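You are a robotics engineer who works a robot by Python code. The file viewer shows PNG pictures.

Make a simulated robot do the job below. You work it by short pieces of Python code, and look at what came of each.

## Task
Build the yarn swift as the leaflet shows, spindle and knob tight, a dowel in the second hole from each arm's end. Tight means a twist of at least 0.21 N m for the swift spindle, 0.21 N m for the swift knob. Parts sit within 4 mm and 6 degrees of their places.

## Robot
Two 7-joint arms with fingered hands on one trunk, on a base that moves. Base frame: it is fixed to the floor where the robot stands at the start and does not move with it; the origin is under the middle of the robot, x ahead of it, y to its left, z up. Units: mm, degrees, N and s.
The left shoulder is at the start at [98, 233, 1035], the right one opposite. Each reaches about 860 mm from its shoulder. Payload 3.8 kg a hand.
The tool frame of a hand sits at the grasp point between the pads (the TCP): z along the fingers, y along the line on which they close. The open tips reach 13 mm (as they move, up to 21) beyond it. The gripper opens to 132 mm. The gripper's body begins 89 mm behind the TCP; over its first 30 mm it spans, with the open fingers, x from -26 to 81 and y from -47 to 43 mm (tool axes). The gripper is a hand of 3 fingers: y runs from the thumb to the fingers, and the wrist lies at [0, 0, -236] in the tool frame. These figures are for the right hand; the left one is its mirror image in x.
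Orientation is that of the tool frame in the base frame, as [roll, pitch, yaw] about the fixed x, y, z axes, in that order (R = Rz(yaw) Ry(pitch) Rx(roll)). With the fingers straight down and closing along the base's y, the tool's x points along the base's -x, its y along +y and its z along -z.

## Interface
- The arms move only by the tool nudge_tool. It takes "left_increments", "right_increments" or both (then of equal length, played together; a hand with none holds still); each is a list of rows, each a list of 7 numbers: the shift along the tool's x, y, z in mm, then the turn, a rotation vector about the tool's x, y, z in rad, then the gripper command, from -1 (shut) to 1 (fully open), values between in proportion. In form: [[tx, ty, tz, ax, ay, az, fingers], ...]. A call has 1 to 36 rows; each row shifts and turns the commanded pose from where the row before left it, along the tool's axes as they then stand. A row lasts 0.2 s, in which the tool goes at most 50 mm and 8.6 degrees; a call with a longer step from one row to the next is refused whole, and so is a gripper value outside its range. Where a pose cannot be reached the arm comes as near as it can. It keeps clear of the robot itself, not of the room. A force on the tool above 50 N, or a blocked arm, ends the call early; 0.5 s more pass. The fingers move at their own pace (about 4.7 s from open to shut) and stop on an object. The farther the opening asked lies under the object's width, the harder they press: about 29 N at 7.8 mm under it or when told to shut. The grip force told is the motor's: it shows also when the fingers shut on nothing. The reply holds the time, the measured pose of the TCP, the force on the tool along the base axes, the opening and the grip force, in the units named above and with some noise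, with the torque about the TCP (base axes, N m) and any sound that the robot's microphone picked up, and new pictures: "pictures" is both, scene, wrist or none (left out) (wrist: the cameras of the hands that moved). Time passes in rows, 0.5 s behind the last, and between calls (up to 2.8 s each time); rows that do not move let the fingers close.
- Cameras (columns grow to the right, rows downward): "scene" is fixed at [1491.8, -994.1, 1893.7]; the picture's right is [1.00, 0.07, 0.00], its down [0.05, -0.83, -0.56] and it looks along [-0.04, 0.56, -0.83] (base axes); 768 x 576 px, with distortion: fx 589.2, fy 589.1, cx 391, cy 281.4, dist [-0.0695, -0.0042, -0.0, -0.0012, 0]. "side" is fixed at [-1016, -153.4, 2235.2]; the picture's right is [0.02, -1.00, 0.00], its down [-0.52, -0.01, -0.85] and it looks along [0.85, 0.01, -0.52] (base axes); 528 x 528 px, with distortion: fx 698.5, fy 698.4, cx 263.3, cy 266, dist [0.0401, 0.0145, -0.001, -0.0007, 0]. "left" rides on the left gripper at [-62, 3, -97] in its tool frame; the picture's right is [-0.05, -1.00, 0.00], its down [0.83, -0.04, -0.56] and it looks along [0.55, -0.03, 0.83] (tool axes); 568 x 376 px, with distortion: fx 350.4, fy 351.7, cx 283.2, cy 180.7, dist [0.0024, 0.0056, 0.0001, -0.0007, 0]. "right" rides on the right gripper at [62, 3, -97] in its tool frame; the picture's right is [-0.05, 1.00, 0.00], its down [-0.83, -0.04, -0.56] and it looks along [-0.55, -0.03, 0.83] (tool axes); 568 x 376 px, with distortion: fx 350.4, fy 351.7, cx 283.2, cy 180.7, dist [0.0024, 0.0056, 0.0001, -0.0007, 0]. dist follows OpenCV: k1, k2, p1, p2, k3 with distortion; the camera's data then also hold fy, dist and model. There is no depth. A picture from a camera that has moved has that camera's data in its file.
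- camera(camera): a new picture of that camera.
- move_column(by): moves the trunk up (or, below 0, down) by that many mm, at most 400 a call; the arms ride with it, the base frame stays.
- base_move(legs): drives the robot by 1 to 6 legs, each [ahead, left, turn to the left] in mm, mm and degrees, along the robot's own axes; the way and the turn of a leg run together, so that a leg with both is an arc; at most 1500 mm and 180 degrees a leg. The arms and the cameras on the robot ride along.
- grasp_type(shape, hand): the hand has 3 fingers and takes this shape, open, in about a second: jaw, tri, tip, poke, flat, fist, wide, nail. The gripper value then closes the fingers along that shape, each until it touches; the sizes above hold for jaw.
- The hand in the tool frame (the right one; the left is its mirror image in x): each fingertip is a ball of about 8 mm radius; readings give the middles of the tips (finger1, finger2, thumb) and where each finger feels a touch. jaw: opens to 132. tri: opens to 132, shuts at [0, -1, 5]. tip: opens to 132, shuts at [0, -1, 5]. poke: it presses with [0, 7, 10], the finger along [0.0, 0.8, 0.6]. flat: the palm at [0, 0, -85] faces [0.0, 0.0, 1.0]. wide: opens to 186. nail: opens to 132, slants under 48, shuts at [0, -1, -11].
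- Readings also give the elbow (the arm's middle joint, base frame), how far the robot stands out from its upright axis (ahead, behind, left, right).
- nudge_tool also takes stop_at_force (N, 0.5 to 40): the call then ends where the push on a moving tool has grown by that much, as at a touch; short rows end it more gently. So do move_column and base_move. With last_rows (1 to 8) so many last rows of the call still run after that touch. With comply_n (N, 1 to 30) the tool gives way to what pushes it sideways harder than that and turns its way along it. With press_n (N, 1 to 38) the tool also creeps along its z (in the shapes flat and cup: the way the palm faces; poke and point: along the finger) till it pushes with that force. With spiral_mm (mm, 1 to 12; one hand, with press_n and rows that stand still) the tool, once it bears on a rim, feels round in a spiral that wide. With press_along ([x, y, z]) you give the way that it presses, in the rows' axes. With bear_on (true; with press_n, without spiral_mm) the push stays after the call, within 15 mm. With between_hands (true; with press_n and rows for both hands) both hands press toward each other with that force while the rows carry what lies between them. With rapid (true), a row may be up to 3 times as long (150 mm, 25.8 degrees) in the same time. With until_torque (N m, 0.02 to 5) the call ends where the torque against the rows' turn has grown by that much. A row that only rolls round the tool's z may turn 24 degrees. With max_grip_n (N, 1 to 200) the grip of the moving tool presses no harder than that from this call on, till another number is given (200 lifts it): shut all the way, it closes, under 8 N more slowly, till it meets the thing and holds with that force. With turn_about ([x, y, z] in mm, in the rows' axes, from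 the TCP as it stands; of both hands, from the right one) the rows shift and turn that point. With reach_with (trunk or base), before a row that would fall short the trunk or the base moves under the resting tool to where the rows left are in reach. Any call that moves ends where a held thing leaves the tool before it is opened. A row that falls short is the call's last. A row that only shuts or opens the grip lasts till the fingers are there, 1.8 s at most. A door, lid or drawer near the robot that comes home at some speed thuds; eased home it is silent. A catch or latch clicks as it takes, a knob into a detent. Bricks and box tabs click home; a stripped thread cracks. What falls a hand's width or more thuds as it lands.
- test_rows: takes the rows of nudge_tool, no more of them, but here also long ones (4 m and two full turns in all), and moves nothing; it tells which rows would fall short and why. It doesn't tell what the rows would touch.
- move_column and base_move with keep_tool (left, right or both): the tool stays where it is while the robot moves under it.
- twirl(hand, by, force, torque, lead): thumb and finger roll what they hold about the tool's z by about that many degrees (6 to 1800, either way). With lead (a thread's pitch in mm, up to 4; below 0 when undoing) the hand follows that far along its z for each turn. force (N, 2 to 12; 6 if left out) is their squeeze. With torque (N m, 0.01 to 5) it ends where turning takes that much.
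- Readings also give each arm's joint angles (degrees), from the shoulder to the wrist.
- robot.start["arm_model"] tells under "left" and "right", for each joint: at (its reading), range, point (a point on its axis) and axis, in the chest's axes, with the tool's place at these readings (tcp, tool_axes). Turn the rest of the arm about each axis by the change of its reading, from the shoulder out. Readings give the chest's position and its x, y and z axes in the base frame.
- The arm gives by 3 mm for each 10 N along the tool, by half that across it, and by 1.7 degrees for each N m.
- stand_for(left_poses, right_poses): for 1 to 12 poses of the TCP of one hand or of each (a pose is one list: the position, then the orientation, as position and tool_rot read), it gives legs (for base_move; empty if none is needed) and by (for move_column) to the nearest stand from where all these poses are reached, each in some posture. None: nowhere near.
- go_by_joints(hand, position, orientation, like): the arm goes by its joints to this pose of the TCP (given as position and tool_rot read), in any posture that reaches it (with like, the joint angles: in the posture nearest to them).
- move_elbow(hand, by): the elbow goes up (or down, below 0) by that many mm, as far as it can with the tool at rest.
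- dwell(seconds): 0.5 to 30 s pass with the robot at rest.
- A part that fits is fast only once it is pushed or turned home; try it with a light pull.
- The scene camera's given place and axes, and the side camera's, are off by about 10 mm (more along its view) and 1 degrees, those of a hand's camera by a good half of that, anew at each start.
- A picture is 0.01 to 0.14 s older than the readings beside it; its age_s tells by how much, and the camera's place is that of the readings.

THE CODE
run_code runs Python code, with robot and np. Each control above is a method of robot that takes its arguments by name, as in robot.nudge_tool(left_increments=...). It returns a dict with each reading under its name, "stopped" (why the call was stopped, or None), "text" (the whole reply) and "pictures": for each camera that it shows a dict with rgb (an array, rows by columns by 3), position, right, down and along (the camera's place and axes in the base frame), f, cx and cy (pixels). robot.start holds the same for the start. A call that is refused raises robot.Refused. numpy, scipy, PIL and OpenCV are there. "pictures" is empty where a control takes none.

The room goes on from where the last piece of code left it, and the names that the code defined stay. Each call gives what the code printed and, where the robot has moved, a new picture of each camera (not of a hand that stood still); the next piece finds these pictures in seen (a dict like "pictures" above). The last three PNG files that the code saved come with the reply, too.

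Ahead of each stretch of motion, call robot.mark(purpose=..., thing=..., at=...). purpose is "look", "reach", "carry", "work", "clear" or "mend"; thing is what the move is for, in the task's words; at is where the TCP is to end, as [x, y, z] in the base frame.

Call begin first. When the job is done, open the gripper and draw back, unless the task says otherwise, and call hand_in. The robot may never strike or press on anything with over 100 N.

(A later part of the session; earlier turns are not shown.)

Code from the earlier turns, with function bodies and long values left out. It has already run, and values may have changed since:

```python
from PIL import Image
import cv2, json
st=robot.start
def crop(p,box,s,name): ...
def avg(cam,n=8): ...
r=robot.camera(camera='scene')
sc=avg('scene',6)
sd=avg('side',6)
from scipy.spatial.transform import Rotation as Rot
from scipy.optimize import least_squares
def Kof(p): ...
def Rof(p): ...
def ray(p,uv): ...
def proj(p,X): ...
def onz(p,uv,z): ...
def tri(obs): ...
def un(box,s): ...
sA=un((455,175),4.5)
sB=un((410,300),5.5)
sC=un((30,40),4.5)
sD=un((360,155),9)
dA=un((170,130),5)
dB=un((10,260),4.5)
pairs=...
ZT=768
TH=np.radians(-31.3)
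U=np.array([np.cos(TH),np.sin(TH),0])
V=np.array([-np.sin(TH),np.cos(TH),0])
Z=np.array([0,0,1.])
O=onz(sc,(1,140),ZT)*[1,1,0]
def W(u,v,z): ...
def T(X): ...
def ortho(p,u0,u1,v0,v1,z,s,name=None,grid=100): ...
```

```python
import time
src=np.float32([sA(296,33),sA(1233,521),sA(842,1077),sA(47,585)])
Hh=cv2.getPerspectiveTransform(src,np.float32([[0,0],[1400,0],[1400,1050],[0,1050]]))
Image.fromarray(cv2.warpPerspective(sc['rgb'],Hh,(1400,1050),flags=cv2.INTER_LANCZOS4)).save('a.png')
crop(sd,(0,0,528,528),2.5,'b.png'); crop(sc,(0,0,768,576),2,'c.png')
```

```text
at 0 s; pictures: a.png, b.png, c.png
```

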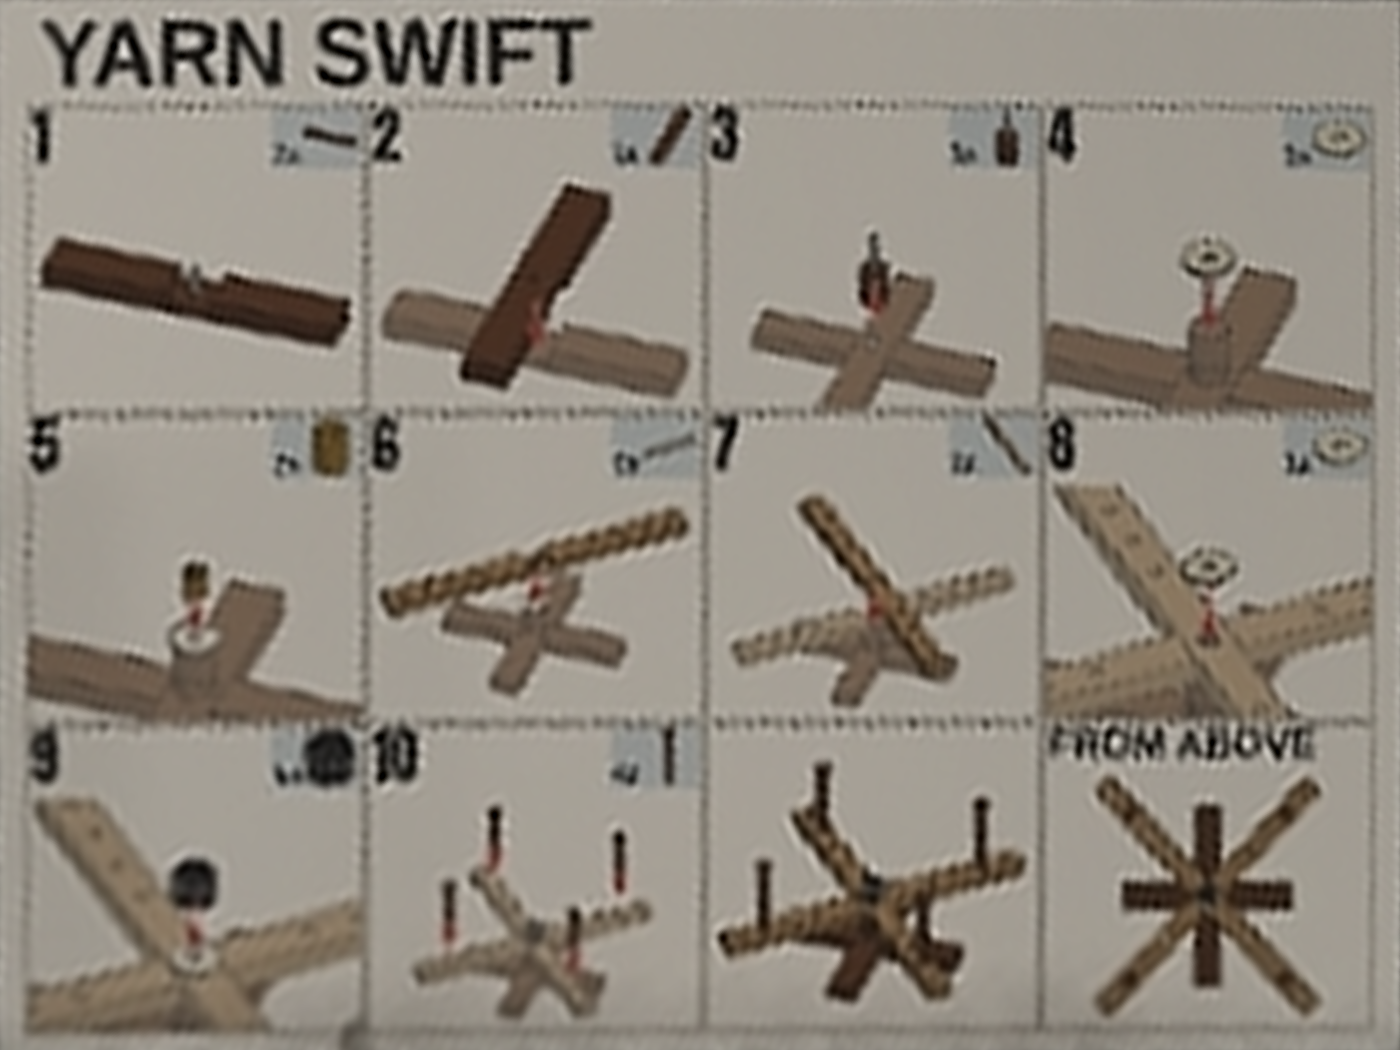

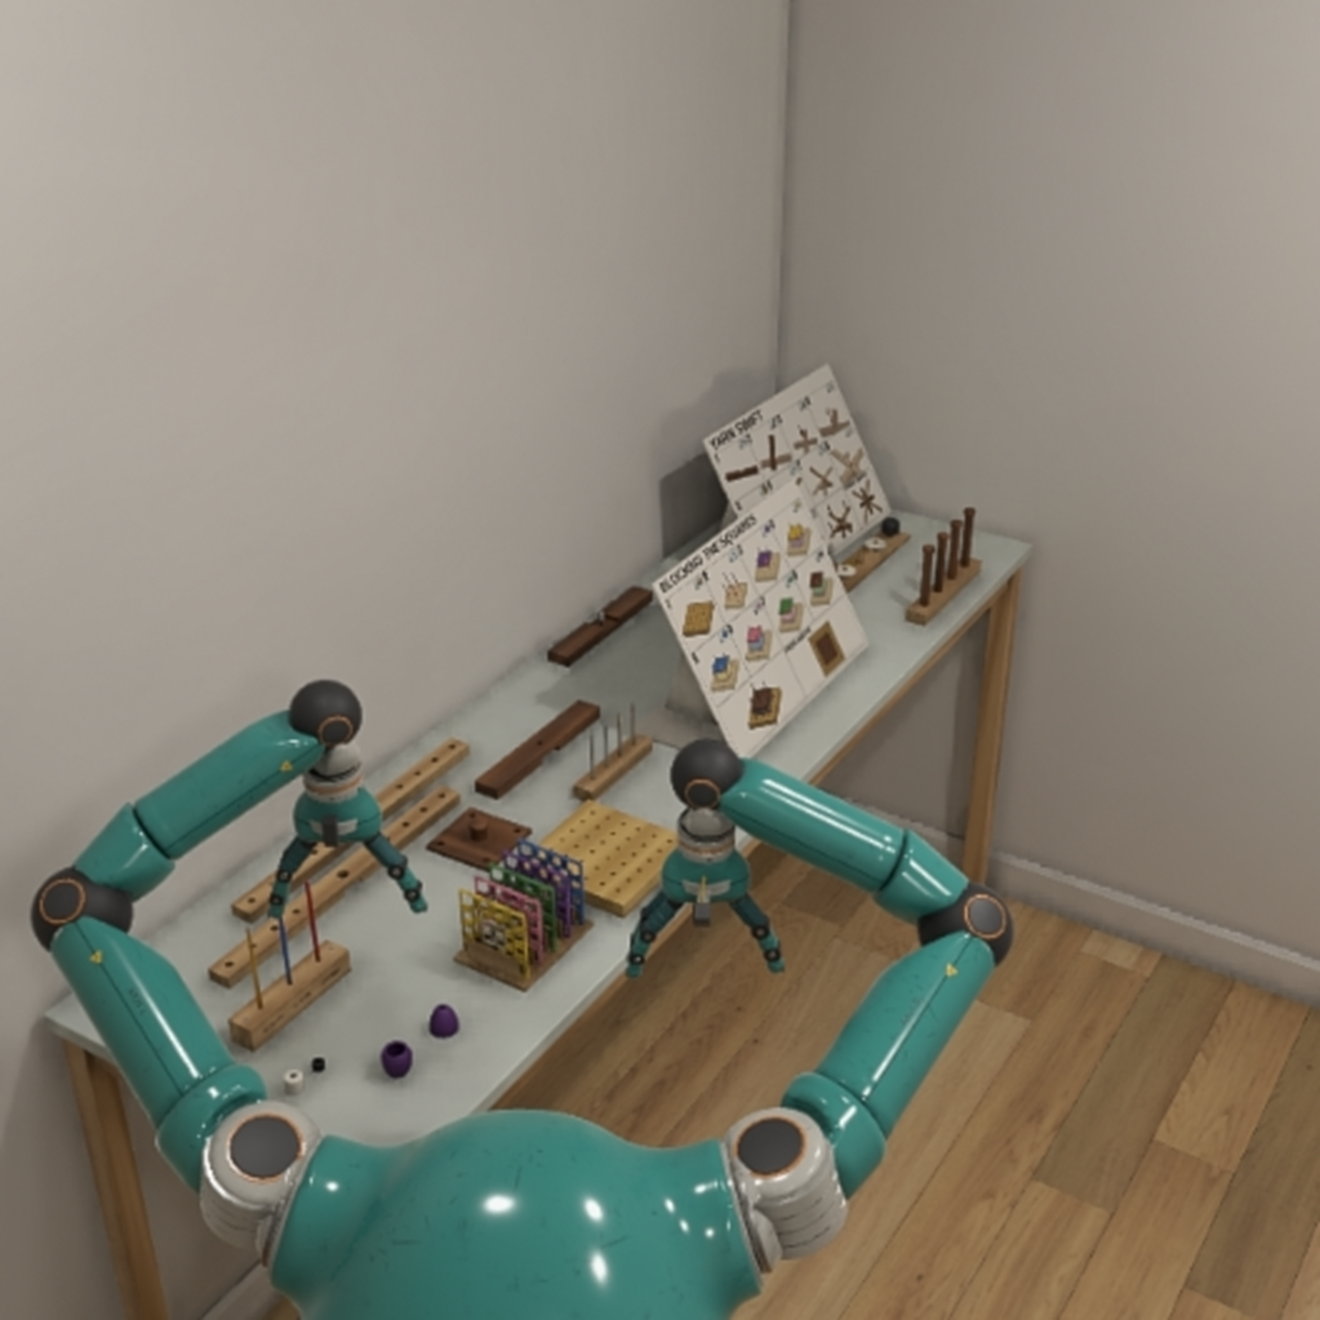

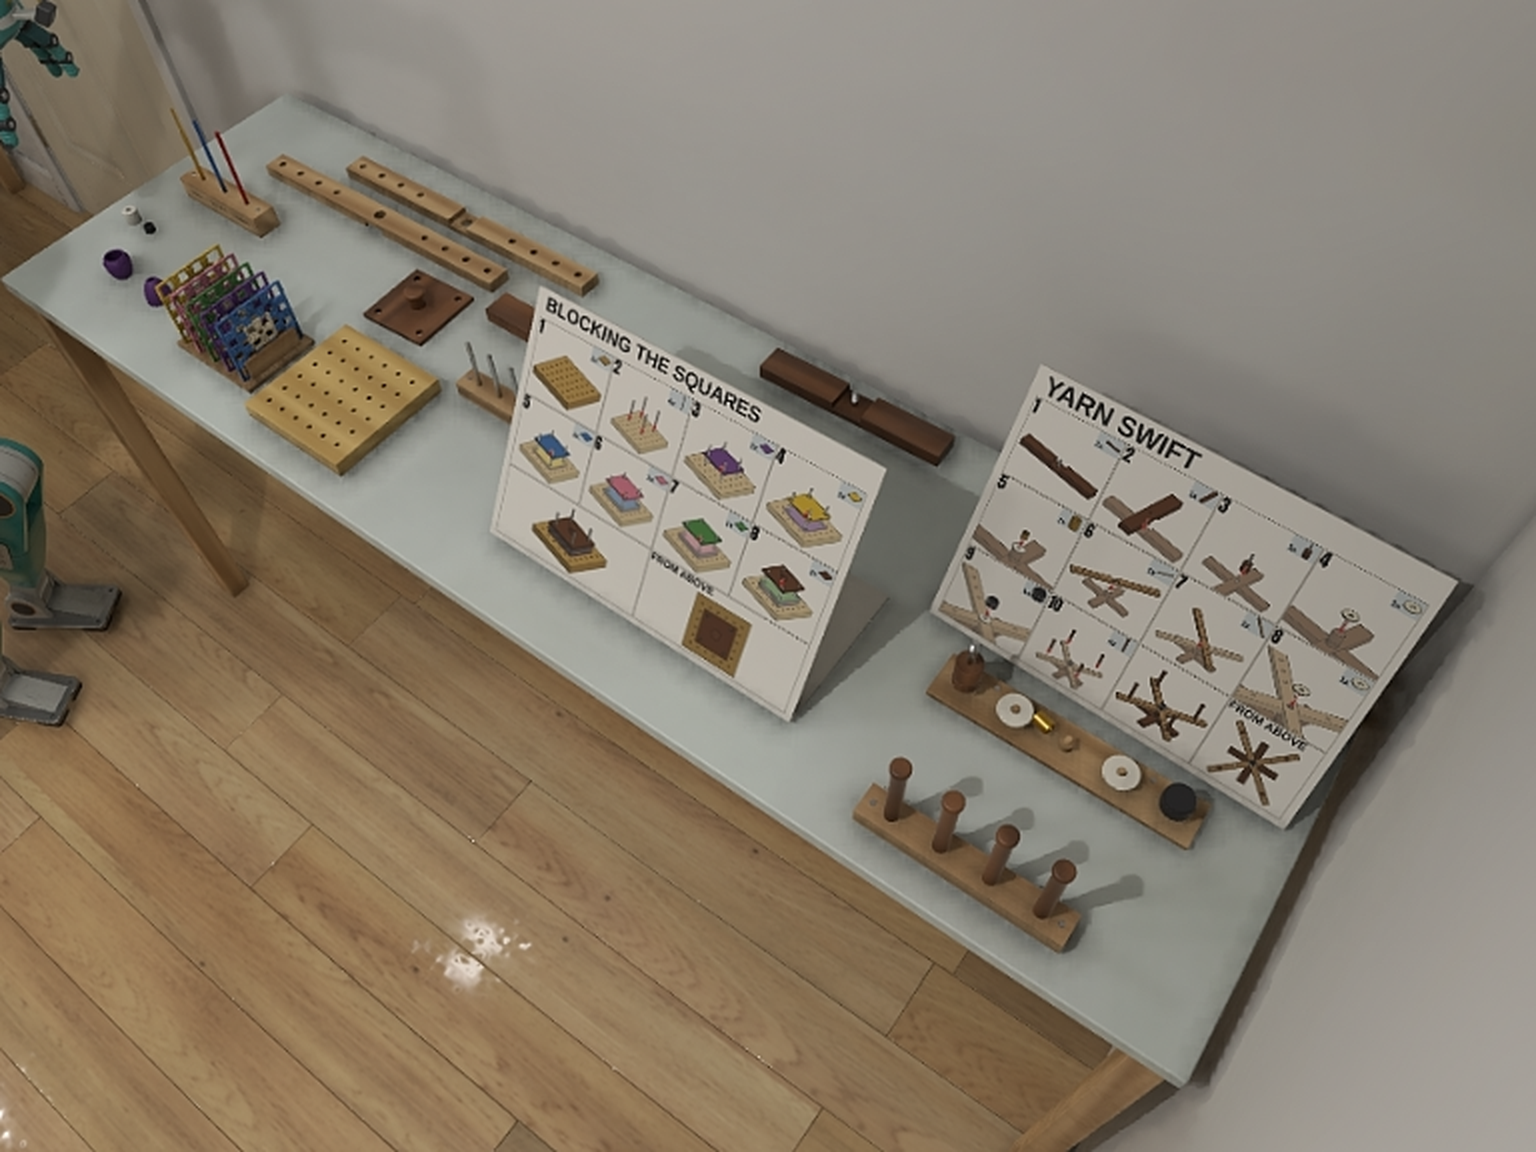

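```python
l0=avg('left',4); r0=avg('right',4)
crop(l0,(0,0,568,376),2.5,'a.png'); crop(r0,(0,0,568,376),2.5,'b.png')
crop(sd,(160,265,300,400),9,'c.png')
```

```text
at 0 s; pictures: a.png, b.png, c.png
```

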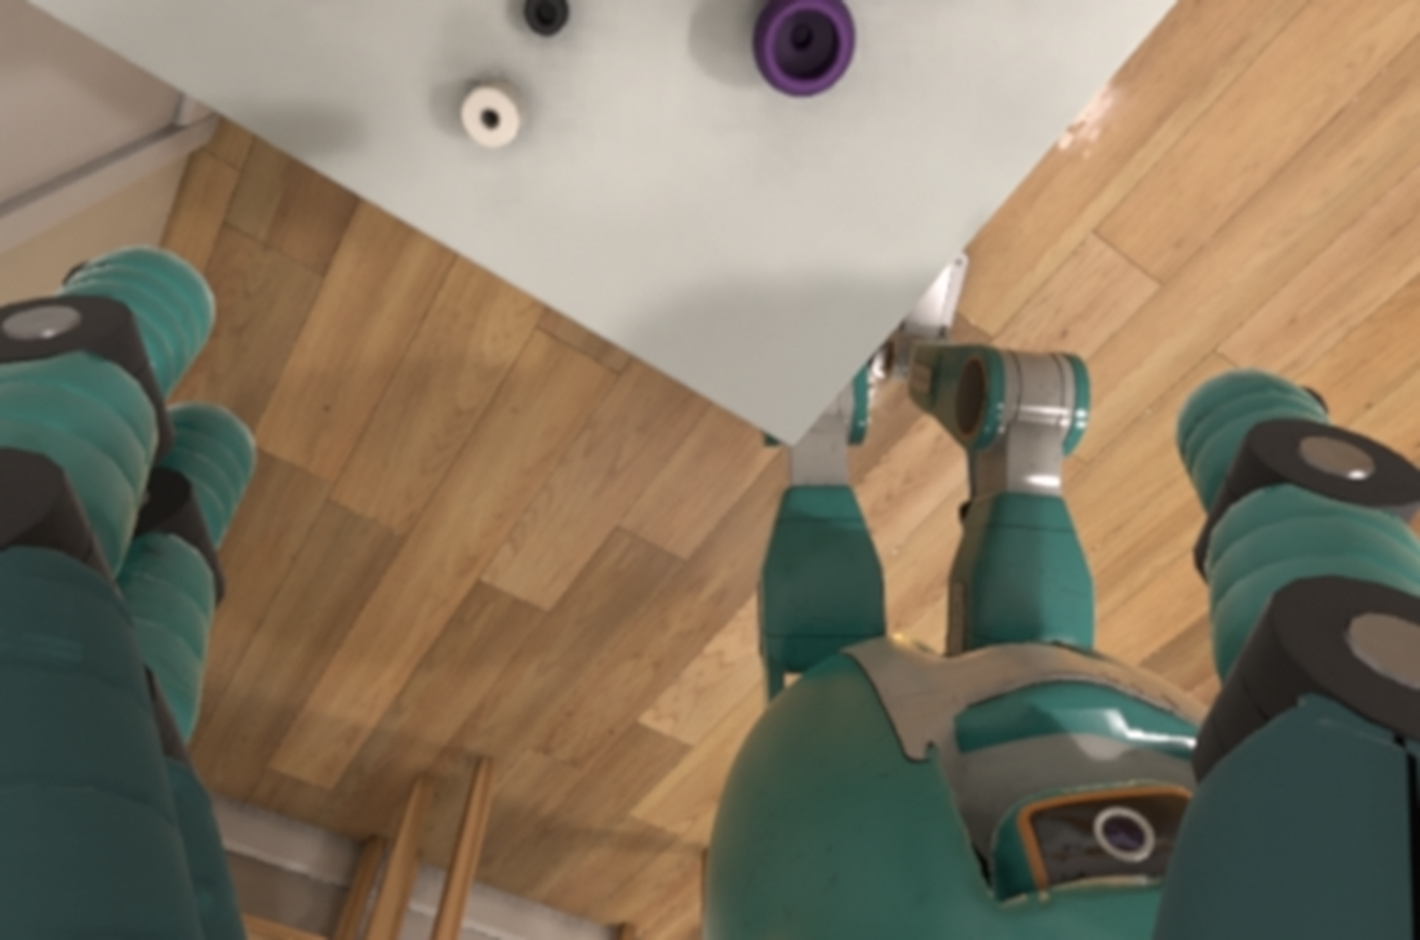

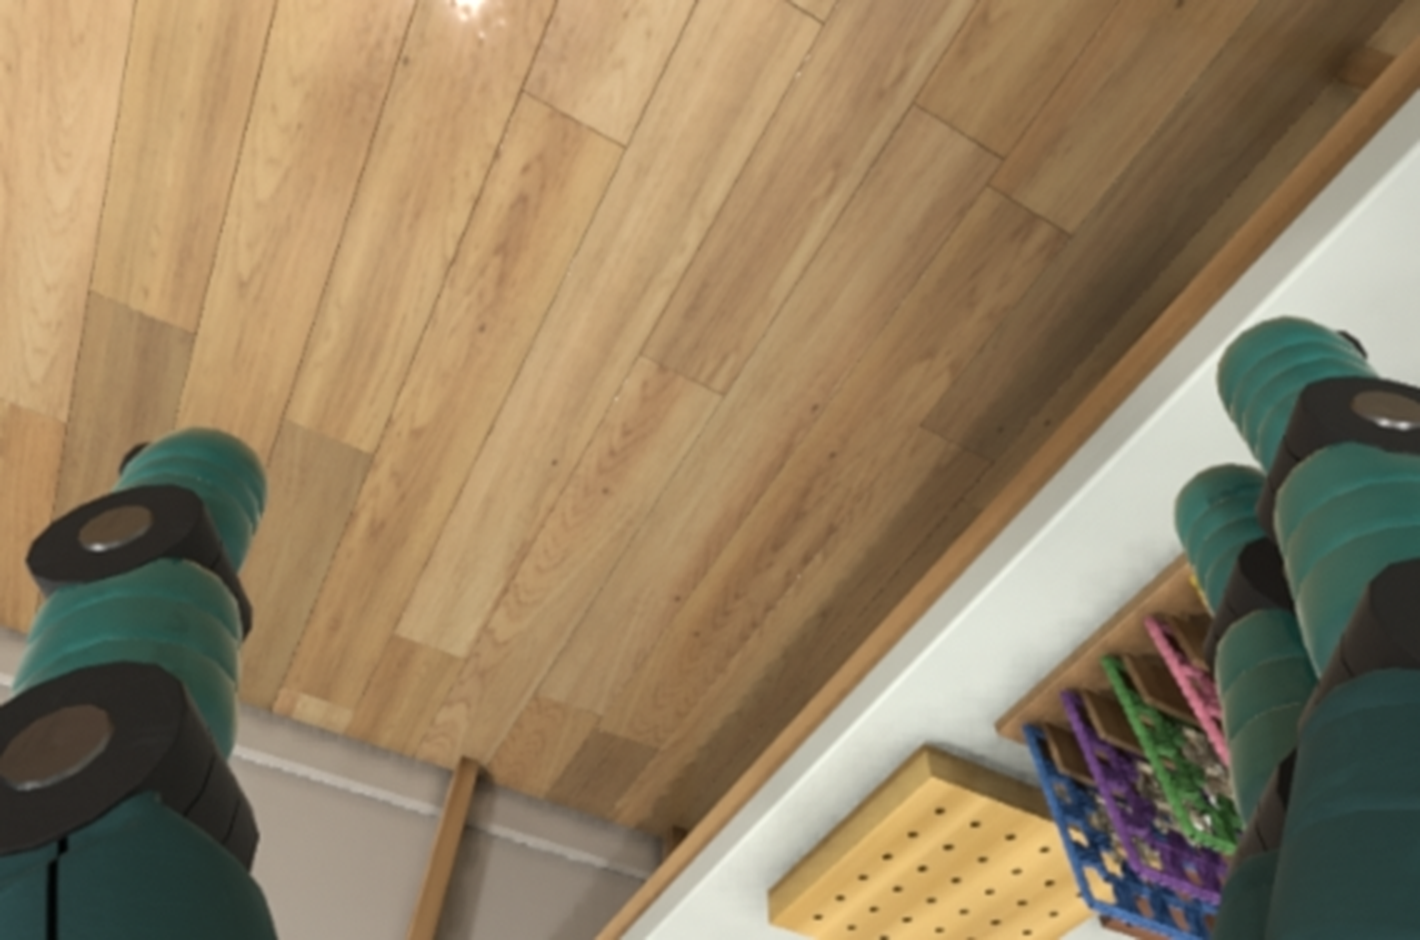

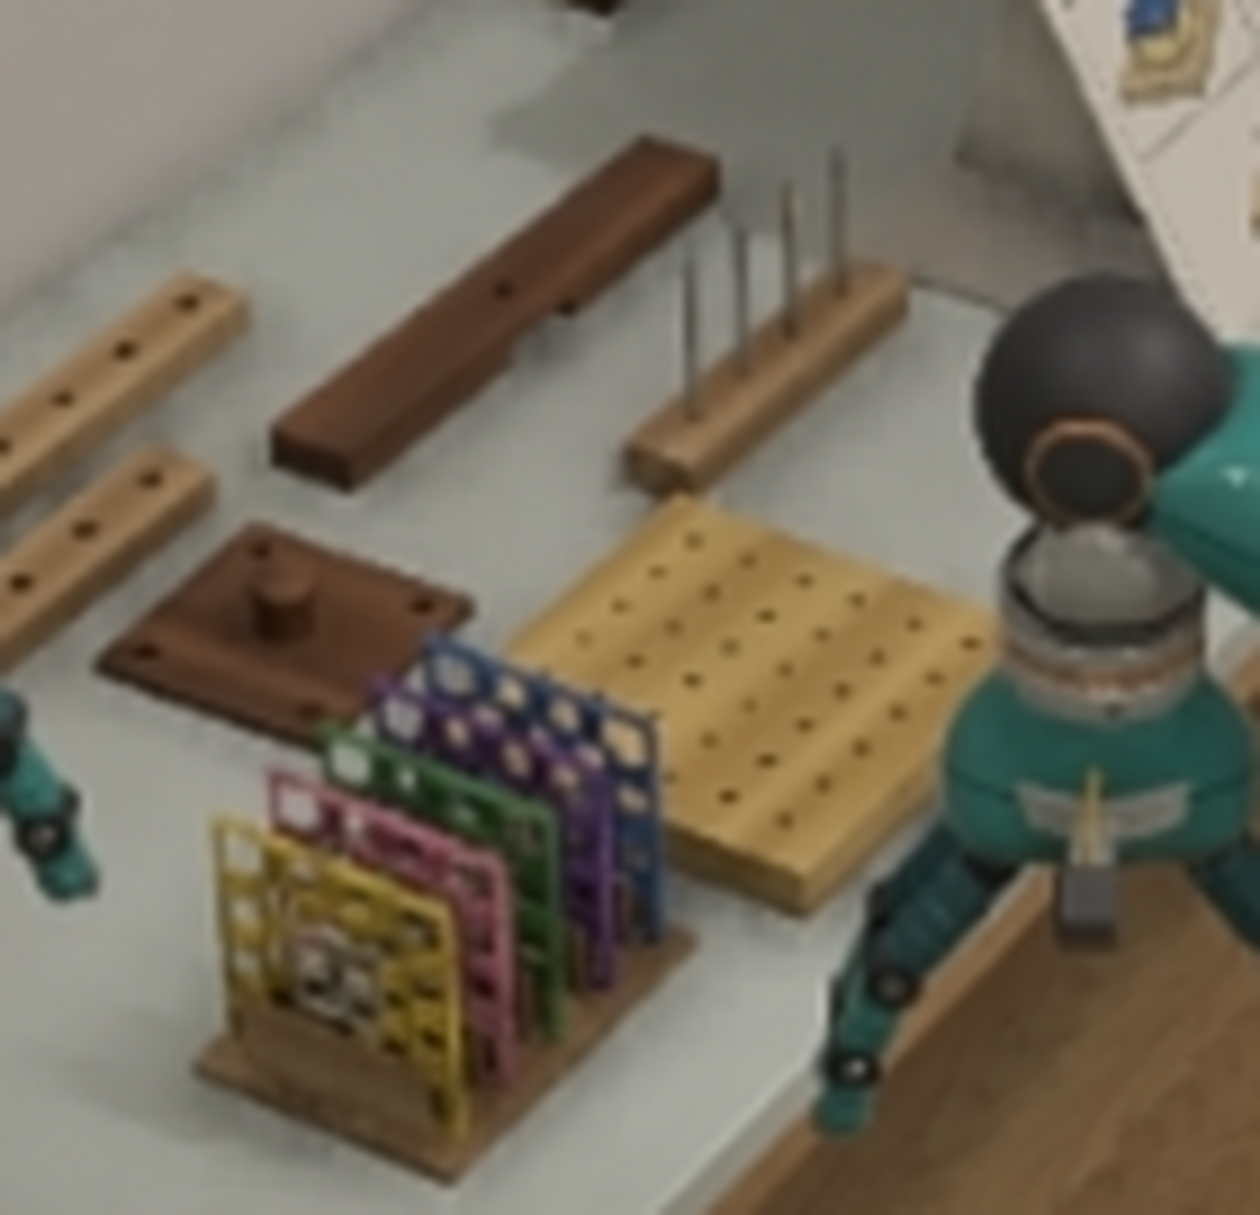

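```python
for i in range(4):
    p=robot.camera(camera='left')['pictures']['left']; print(p['position'],p['right'].round(4).tolist(),p['along'].round(4).tolist(),p['rgb'][100,100])
print(robot.camera(camera='left').keys())
h=un((0,0),2.5); dC=un((160,265),9)
OBS={}
def ob(name,p,uv): OBS.setdefault(name,[]).append((p,tuple(uv)))
for k,(a,b) in pairs.items():
    if k.startswith('board') or k in('leafB_TR','stud','knob'): continue
    ob(k,sc,a);ob(k,sd,b)
ob('white',l0,h(490,118))
ob('tab_FL',l0,h(793,445)); ob('tab_FL',sc,(0.5,140))
ob('cup',l0,h(804,47)); ob('cup',sc,sC(124,393)); ob('cup',sd,dB(669,716))
ob('bh_FL',sc,sC(471,720));ob('bh_FL',sd,dC(785,820));ob('bh_FL',r0,h(940,811))
ob('bh_FR',sc,sC(622,820));ob('bh_FR',sd,dC(971,643));ob('bh_FR',r0,h(818,917))
ob('bh_BR',sc,sC(792,680));ob('bh_BR',sd,dC(694,541))
ob('bc_FL',sc,sC(418,722));ob('bc_FL',sd,dC(803,876));ob('bc_FL',r0,h(932,778))
ob('bc_FR',sc,sC(630,866));ob('bc_FR',r0,h(771,922))
ob('lid_BL',sc,sC(803,446));ob('lid_BL',sd,dC(146,652))
ob('lid_BR',sc,sC(895,492));ob('lid_BR',sd,dC(260,551))
ob('lid_FR',sc,sC(808,568));ob('lid_FR',sd,dC(422,606))
ob('lid_FL',sc,sC(715,519));ob('lid_FL',sd,dC(310,711))
ob('rack_FR',sc,sC(428,698));ob('rack_FR',sd,dC(697,936));ob('rack_FR',r0,h(1000,733))
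ob('yel_TB',sc,sC(357,372));ob('yel_TB',sd,dC(216,820))
ob('yel_TF',sc,sC(215,465));ob('yel_TF',sd,dC(452,905))
ob('blu_TB',sc,sC(492,452));ob('blu_TB',sd,dC(430,636))
ob('blu_TF',sc,sC(348,551));ob('blu_TF',sd,dC(658,716));ob('blu_TF',r0,h(1086,907))
def Rtool(rpy): return Rot.from_euler('xyz',rpy,degrees=True).as_matrix()
KNOWN={}
def known(n,X,p,uv): KNOWN[n]=np.array(X,float); ob(n,p,uv)
RL=Rtool(st['left_tool_rot']);PL=np.array(st['left_position']);RR=Rtool(st['right_tool_rot']);PR=np.array(st['right_position'])
for n,X in dict(lth=PL+RL@[0,-75,4],lf=PL+RL@[0,74,5],rth=PR+RR@[0,-75,4],rf=PR+RR@[12,74,5],lw=PL+RL@[0,0,-236],rw=PR+RR@[0,0,-236]).items(): print(n,(proj(sd,X)+.5)*2.5,(proj(sc,X)+.5)*2)
print((proj(l0,[PL+RL@t for t in [[-12,74,5],[12,74,5],[0,-75,4]]])+.5)*2.5)
print((proj(r0,[PR+RR@t for t in [[12,74,5],[-12,74,5],[0,-75,4]]])+.5)*2.5)
crop(sc,(0,0,70,90),10,'a.png'); crop(sd,(95,260,325,400),6,'b.png')
```

```text
[ 519.5  219.9 1154.6] [0.0516, -0.9986, 0.0011] [-0.5542, -0.0296, -0.8318] [124  92  62]
[ 519.5  219.9 1154.6] [0.0516, -0.9986, 0.0011] [-0.5542, -0.0296, -0.8318] [121  91  62]
[ 519.5  219.9 1154.6] [0.0516, -0.9986, 0.0011] [-0.5542, -0.0296, -0.8318] [129  96  65]
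[ 519.5  219.9 1154.6] [0.0516, -0.9986, 0.0011] [-0.5542, -0.0296, -0.8318] [128  96  66]
dict_keys(['stopped', 'text', 'taken', 'pictures'])
lth [[405.  891.9]] [[ -3.3 131.7]]
lf [[266.3 891.4]] [[49.1 61.4]]
rth [[762.6 950.5]] [[-187.8  381.7]]
rf [[621.2 957.1]] [[-129.   284.5]]
lw [[312.2 702.7]] [[-77.3 -88.6]]
rw [[693.9 762. ]] [[-298.5  153.6]]
[[ 110.9  299.8]
 [ 166.8  458. ]
 [1236.7  435.5]]
[[1301.9  295.2]
 [1246.2  454.8]
 [ 165.3  434. ]]
at 0 s; pictures: a.png, b.png
```

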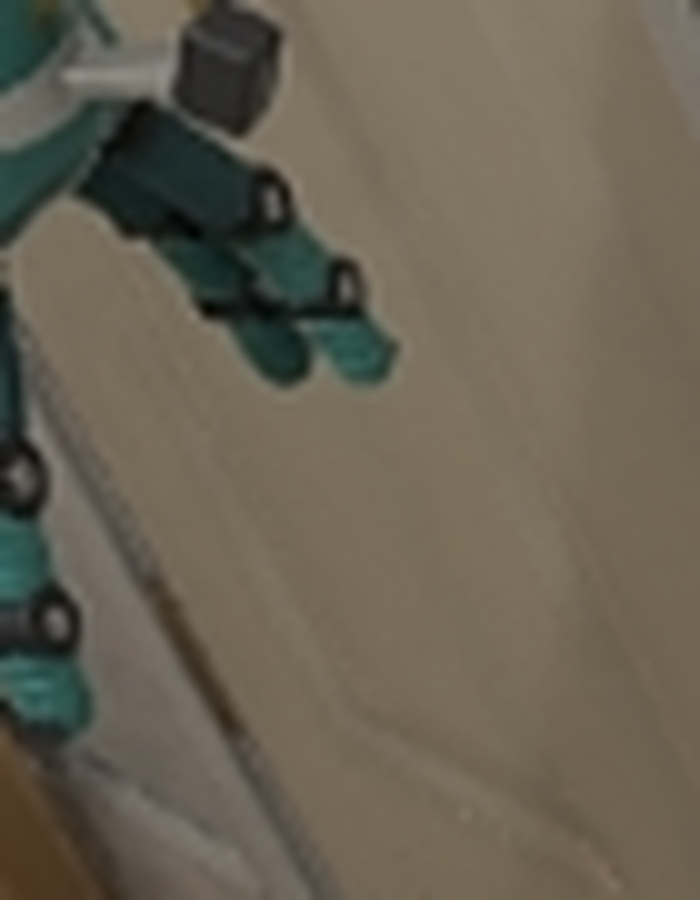

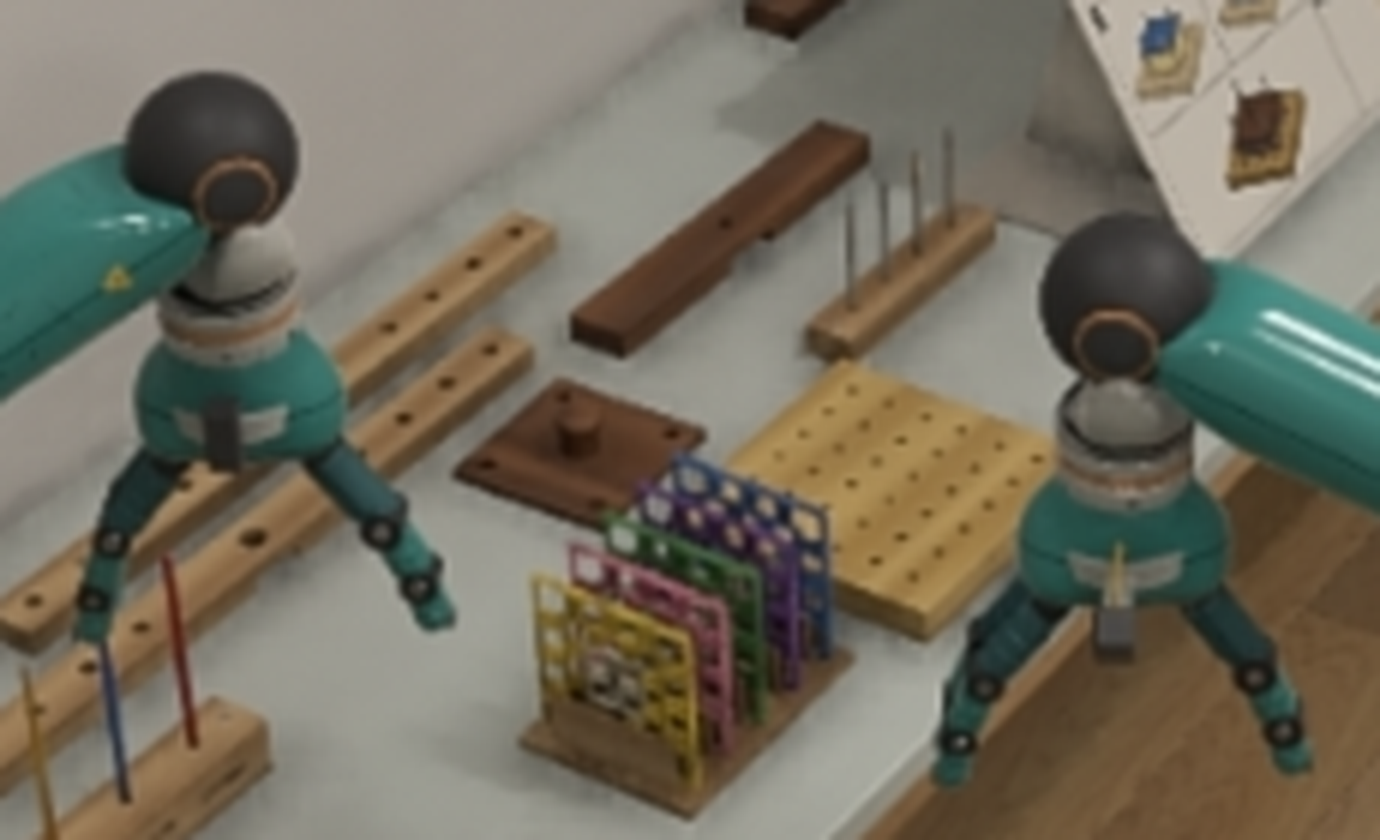

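```python
sc['cam']='scene';sd['cam']='side';l0['cam']='left';r0['cam']='right'
sE=un((0,0),10);dE=un((95,260),6)
CAMT={'left':np.array([-62,3,-97.]),'right':np.array([62,3,-97.])}
PL=(PL+l0['position']-RL@CAMT['left'])/2;PR=(PR+r0['position']-RR@CAMT['right'])/2
known('lf1',PL+RL@[-12,74.2,5],sc,sE(364,354));known('lf2',PL+RL@[12,74.2,5],sc,sE(282,357));known('lth',PL+RL@[0,-74.8,3.6],sc,sE(58,708))
ob('lth',sd,dE(435,613));ob('lf2',sd,dE(92,628))
known('rf1',PR+RR@[12,74.2,5],sd,dE(951,769));known('rth',PR+RR@[0,-74.8,3.6],sd,dE(1291,757))
known('lw',PL+RL@[0,0,-236],sd,dE(211,157));known('rw',PR+RR@[0,0,-236],sd,dE(1127,300))
ob('lf1',l0,h(147,306));ob('lf2',l0,h(200,456));ob('lth',l0,h(1243,426))
ob('rf1',r0,h(1287,376));known('rf2',PR+RR@[-12,74.2,5],r0,h(1232,514));ob('rth',r0,h(198,484))
CORR={c:np.zeros(6) for c in['scene','side','left','right']}
def cor(p,c=None):
    c=CORR[p['cam']] if c is None else c
    R=Rof(p);q=dict(p);q['position']=np.array(p['position'])+R.T@c[:3]
    R2=(R.T@Rot.from_rotvec(np.radians(c[3:])).as_matrix()).T
    q['right'],q['down'],q['along']=R2;return q
def BA(OBS,KNOWN,cams=('scene','side','left','right'),flat=()):
    names=[n for n in OBS if n not in KNOWN and len(OBS[n])>1]
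    X0=np.array([tri([(cor(p),uv) for p,uv in OBS[n]])[0] for n in names])
    pics={}
    for n in OBS:
        if n in KNOWN or n in names:
            for p,uv in OBS[n]: pics.setdefault(id(p),(p,[]))[1].append((n,uv))
    sig={'scene':[8,8,14,.7,.7,.7],'side':[8,8,14,.7,.7,.7],'left':[4,4,7,.4,.4,.4],'right':[4,4,7,.4,.4,.4]}
    def f(x,rep=False):
        C=dict(CORR);C.update({c:x[6*i:6*i+6] for i,c in enumerate(cams)})
        P=dict(KNOWN);P.update(zip(names,x[6*len(cams):].reshape(-1,3)))
        r=[C[c]/sig[c] for c in cams]
        for p,l in pics.values():
            e=proj(cor(p,C[p['cam']]),[P[n] for n,uv in l])-np.array([uv for n,uv in l])
            w=np.array([(.5 if p['cam'] in('scene','side') else 1.)*(2 if n in KNOWN else 1) for n,uv in l])
            r.append((e/w[:,None]).ravel())
            if rep: print(p['cam'],[(n,ee.round(1).tolist()) for (n,uv),ee in zip(l,e) if np.abs(ee).max()>1.2],'rms %.2f'%np.sqrt((e**2).mean()))
        for g in flat:
            z=np.array([P[n][2] for n in g]);r.append((z-z.mean())/.5)
        if rep: return C,P
        return np.concatenate(r)
    s=least_squares(f,np.concatenate([CORR[c] for c in cams]+[X0.ravel()]),loss='soft_l1')
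    return f(s.x,True)
FLAT=[('tab_backleft','tab_frontright','tab_FL'),('armU_h1','armU_c','armU_h8','armU_h7','armL_h1','armL_h8'),('dow1','dow2','dow3','dow4'),('leafY_TL','leafY_TR','leafB_TL'),('bh_FL','bh_FR','bh_BR','bc_FL','bc_FR')]
C,P=BA(OBS,KNOWN,flat=FLAT);CORR.update(C)
for c in C: print(c,C[c].round(2).tolist())
for n in P: print(n,T(P[n]))
```

```text
scene [] rms 0.16
side [] rms 0.18
left [('lth', [-0.4, 1.7])] rms 0.65
right [('bc_FR', [-0.2, 2.0]), ('rf1', [-0.5, -2.1])] rms 0.81
scene [1.23, -3.22, 4.51, 0.59, -0.5, -0.49]
side [-2.58, 0.75, 2.41, 0.46, -0.33, 0.06]
left [-1.76, 1.54, -3.5, 0.22, -0.08, 0.34]
right [-1.43, -7.16, -5.08, 0.09, -0.16, -0.74]
lf1 [  97.   187.9 1052.2]
lf2 [  76.5  175.5 1052.2]
lth [ 164.2   54.4 1053.6]
rf1 [ 232.4 -177.5 1019.1]
rth [ 319.9 -298.8 1020.5]
lw [ 125.3  118.3 1293.2]
rw [ 281.1 -234.8 1260.1]
rf2 [ 253.  -165.1 1019.1]
tab_backleft [  4.8 517.6 796.3]
tab_frontright [1805.    -6.8  796.4]
armU_h1 [172.3 378.6 818.3]
armU_c [383.1 381.  818.4]
armU_h8 [593.2 384.  818.3]
armU_h7 [552.6 383.5 818.4]
armL_h1 [278.2 443.3 818.4]
armL_h8 [699.2 449.3 818.3]
leafY_TL [1367.   425.7 1064.5]
leafY_TR [1786.3  413.5 1064.5]
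leafY_BR [1782.   265.1  802.4]
leafB_TL [ 894.9  223.7 1064.5]
leafB_BR [1315.1   76.8  802.3]
dow1 [1458.6   47.7  924.9]
dow2 [1513.6   47.8  925. ]
dow3 [1569.    47.6  925. ]
dow4 [1624.    47.8  925. ]
wash2 [1621.1  217.5  819.7]
lid [554.9 288.6 829.2]
baseL_FL [999.6 456.  815.7]
baseL_BL [999.7 493.  816.1]
baseL_BR [1259.1  496.   818.4]
redtip [222.6 280.  951.8]
white [ 69.3 177.5 822.1]
tab_FL [  5.1 -12.7 796.4]
cup [154.1  98.6 835. ]
bh_FL [541.5  51.6 823.8]
bh_FR [666.6  51.5 823.8]
bh_BR [666.3 176.5 823.6]
bc_FL [520.1  30.9 823.7]
bc_FR [692.9  32.5 823.4]
lid_BL [514.8 324.5 807.6]
lid_BR [589.8 328.2 807.2]
lid_FR [593.8 253.1 807.4]
lid_FL [518.3 249.4 807.8]
rack_FR [488.8  55.6 806.1]
yel_TB [354.  157.9 904.5]
yel_TF [355.4  59.4 908.9]
blu_TB [475.5 157.6 905.8]
blu_TF [475.3  59.1 908.8]
at 0 s; pictures: none, as the robot has not moved
```

```python
d=P['tab_frontright']-P['tab_FL'];TH=np.arctan2(d[1],d[0]);print(np.degrees(TH))
U=np.array([np.cos(TH),np.sin(TH),0]);V=np.array([-np.sin(TH),np.cos(TH),0]);O=P['tab_FL']*[1,1,0];ZT=796.4
print(O,'robot',T([0,0,0]))
S=cor(sc);D=cor(sd);L0=cor(l0);R0=cor(r0)
print('right wall floor',[T(onz(D,h(*q),0)) for q in[(1000,897),(1318,1008)]],[T(onz(R0,h(*q),0)) for q in[(245,706),(640,828)]])
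o,dd=ray(D,h(782,250));
for uw in(1830,1850,1870): print('corner',T(o+dd*((uw-T(o)[0])/(dd@U))))
print('back wall floor',T(onz(L0,h(215,122),0)),T(onz(L0,h(190,155),0)),T(onz(D,h(290,1300),0)))
s2=un((0,0),2)
print('legs',T(onz(S,s2(236,596),0)),T(onz(R0,h(465,757),0)))
print('feet',[onz(S,s2(*q),0) for q in[(122,597),(105,630),(80,690),(62,726)]])
print('baseU',[T(onz(D,dC(*q),ZT+22)) for q in[(272,430),(352,455),(720,158),(645,135),(503,289)]])
print('baseU sc',[T(onz(S,sC(*q),ZT+22)) for q in[(959,516),(1004,479)]])
print('rodrack',[T(onz(D,dC(*q),ZT+22)) for q in[(622,445),(685,467),(910,272),(850,255)]])
print('rods',[T(tri([(S,sC(*a)),(D,dC(*b))])[0]) for a,b in[((918,592),(688,258)),((966,619),(740,225)),((1016,647),(788,182))]],T(onz(D,dC(838,292),ZT+22)))
print('leaf plate',[T(onz(D,dC(*q),ZT+3)) for q in[(795,236),(915,280),(1000,307),(957,160),(1135,220)]],T(onz(S,s2(888,598),ZT+3)))
print('needlerack',[T(onz(D,dB(*q),ZT)) for q in[(371,703),(409,721),(586,575)]],T(onz(S,sC(452,352),ZT)),T(onz(S,sC(496,322),ZT)))
print('needles',[T(tri([(S,sC(*a)),(D,dB(*b))])[0]) for a,b in[((252,66),(402,502)),((421,277),(527,560))]])
print('sqrack',[T(onz(D,dC(*q),ZT+8)) for q in[(195,1065),(450,1175),(697,936)]],T(onz(S,sC(573,588),ZT+8)))
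print('lid',[T(onz(S,sC(*q),ZT+10)) for q in[(683,526),(803,425),(932,491),(812,594)]])
print('board',[T(onz(S,sC(*q),ZT+27)) for q in[(643,552),(856,680)]])
print('cap',T(tri([(S,sC(207,447)),(D,dB(753,643))])[0]))
print('spindle top',T(onz(S,sB(419,131),ZT+90)),T(onz(S,sB(400,218),ZT+12)),'wash1',T(onz(S,sB(537,302),ZT+22)),'spacer',T(onz(S,sB(614,335),ZT+20)),'knob',T(onz(S,sB(985,548),ZT+38)))
print('partsboard',[T(onz(S,sB(*q),ZT+10)) for q in[(293,252),(367,150),(1078,567),(1010,683)]])
ortho(S,-50,1900,-100,600,ZT+10,.8,'a.png');ortho(D,-50,1900,-100,600,ZT+10,.8,'b.png')
crop(sd,(240,215,340,315),11,'c.png')
```

```text
-31.11217291041077
[287.1 168.3   0. ] robot [-158.8 -292.5    0. ]
right wall floor [array([1799.3,  -20.4,    0. ]), array([1805.6, -648.8,    0. ])] [array([1809.1, -404.3,    0. ]), array([1793.2,  426.4,    0. ])]
corner [1830.   548.3 1241.3]
corner [1850.   559.1 1234.2]
corner [1870.   569.8 1227.1]
back wall floor [-393.8  534.2    0. ] [-452.6  548.8    0. ] [289.6 521.7   0. ]
legs [44.8 13.3  0. ] [1750.    15.3    0. ]
feet [array([102.6, 136. ,   0. ]), array([98.7, 59.7, -0. ]), array([103. , -71.6,   0. ]), array([  99.3, -147.2,   -0. ])]
baseU [array([641.4, 375.4, 818.4]), array([644.3, 338.2, 818.4]), array([902.8, 338.1, 818.4]), array([901.1, 375.4, 818.4]), array([772.2, 357.1, 818.4])]
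baseU sc [array([642.4, 338.4, 818.4]), array([642.2, 376.7, 818.4])]
rodrack [array([706.1, 252.1, 818.4]), array([706.7, 222.5, 818.4]), array([871. , 222.6, 818.4]), array([868.7, 250.5, 818.4])]
rods [array([734.1, 235.8, 894.8]), array([768.3, 235.6, 892.6]), array([804.1, 236.2, 892.9])] [842.9 239.6 818.4]
leaf plate [array([893.2, 294.1, 799.4]), array([891.5, 233.3, 799.4]), array([892.9, 192.6, 799.4]), array([980. , 268.3, 799.4]), array([979.5, 179.3, 799.4])] [1310.3  274.7  799.4]
needlerack [array([ 87.3, 312.7, 796.4]), array([ 88. , 279.7, 796.4]), array([257.9, 277.2, 796.4])] [245.6 276.2 796.4] [246.3 312.  796.4]
needles [array([119.2, 290.2, 952.1]), array([217.6, 290.3, 833.5])]
sqrack [array([335.4, 175.1, 804.4]), array([336.2,  66.7, 804.4]), array([485.2,  66.9, 804.4])] [484.4 174.  804.4]
lid [array([501.3, 245.9, 806.4]), array([495.8, 349.5, 806.4]), array([602.9, 352.6, 806.4]), array([606.4, 250.2, 806.4])]
board [array([515.8, 208. , 823.4]), array([691.5, 207.3, 823.4])]
cap [234.4 110.8 832.5]
spindle top [1435.2  222.9  886.4] [1433.7  231.2  808.4] wash1 [1495.5  224.5  818.4] spacer [1525.5  230.2  816.4] knob [1675.3  222.1  834.4]
partsboard [array([1407.7,  196. ,  806.4]), array([1407.5,  250.8,  806.4]), array([1707.7,  250.5,  806.4]), array([1706.1,  195.9,  806.4])]
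at 0 s; pictures: a.png, b.png, c.png
```

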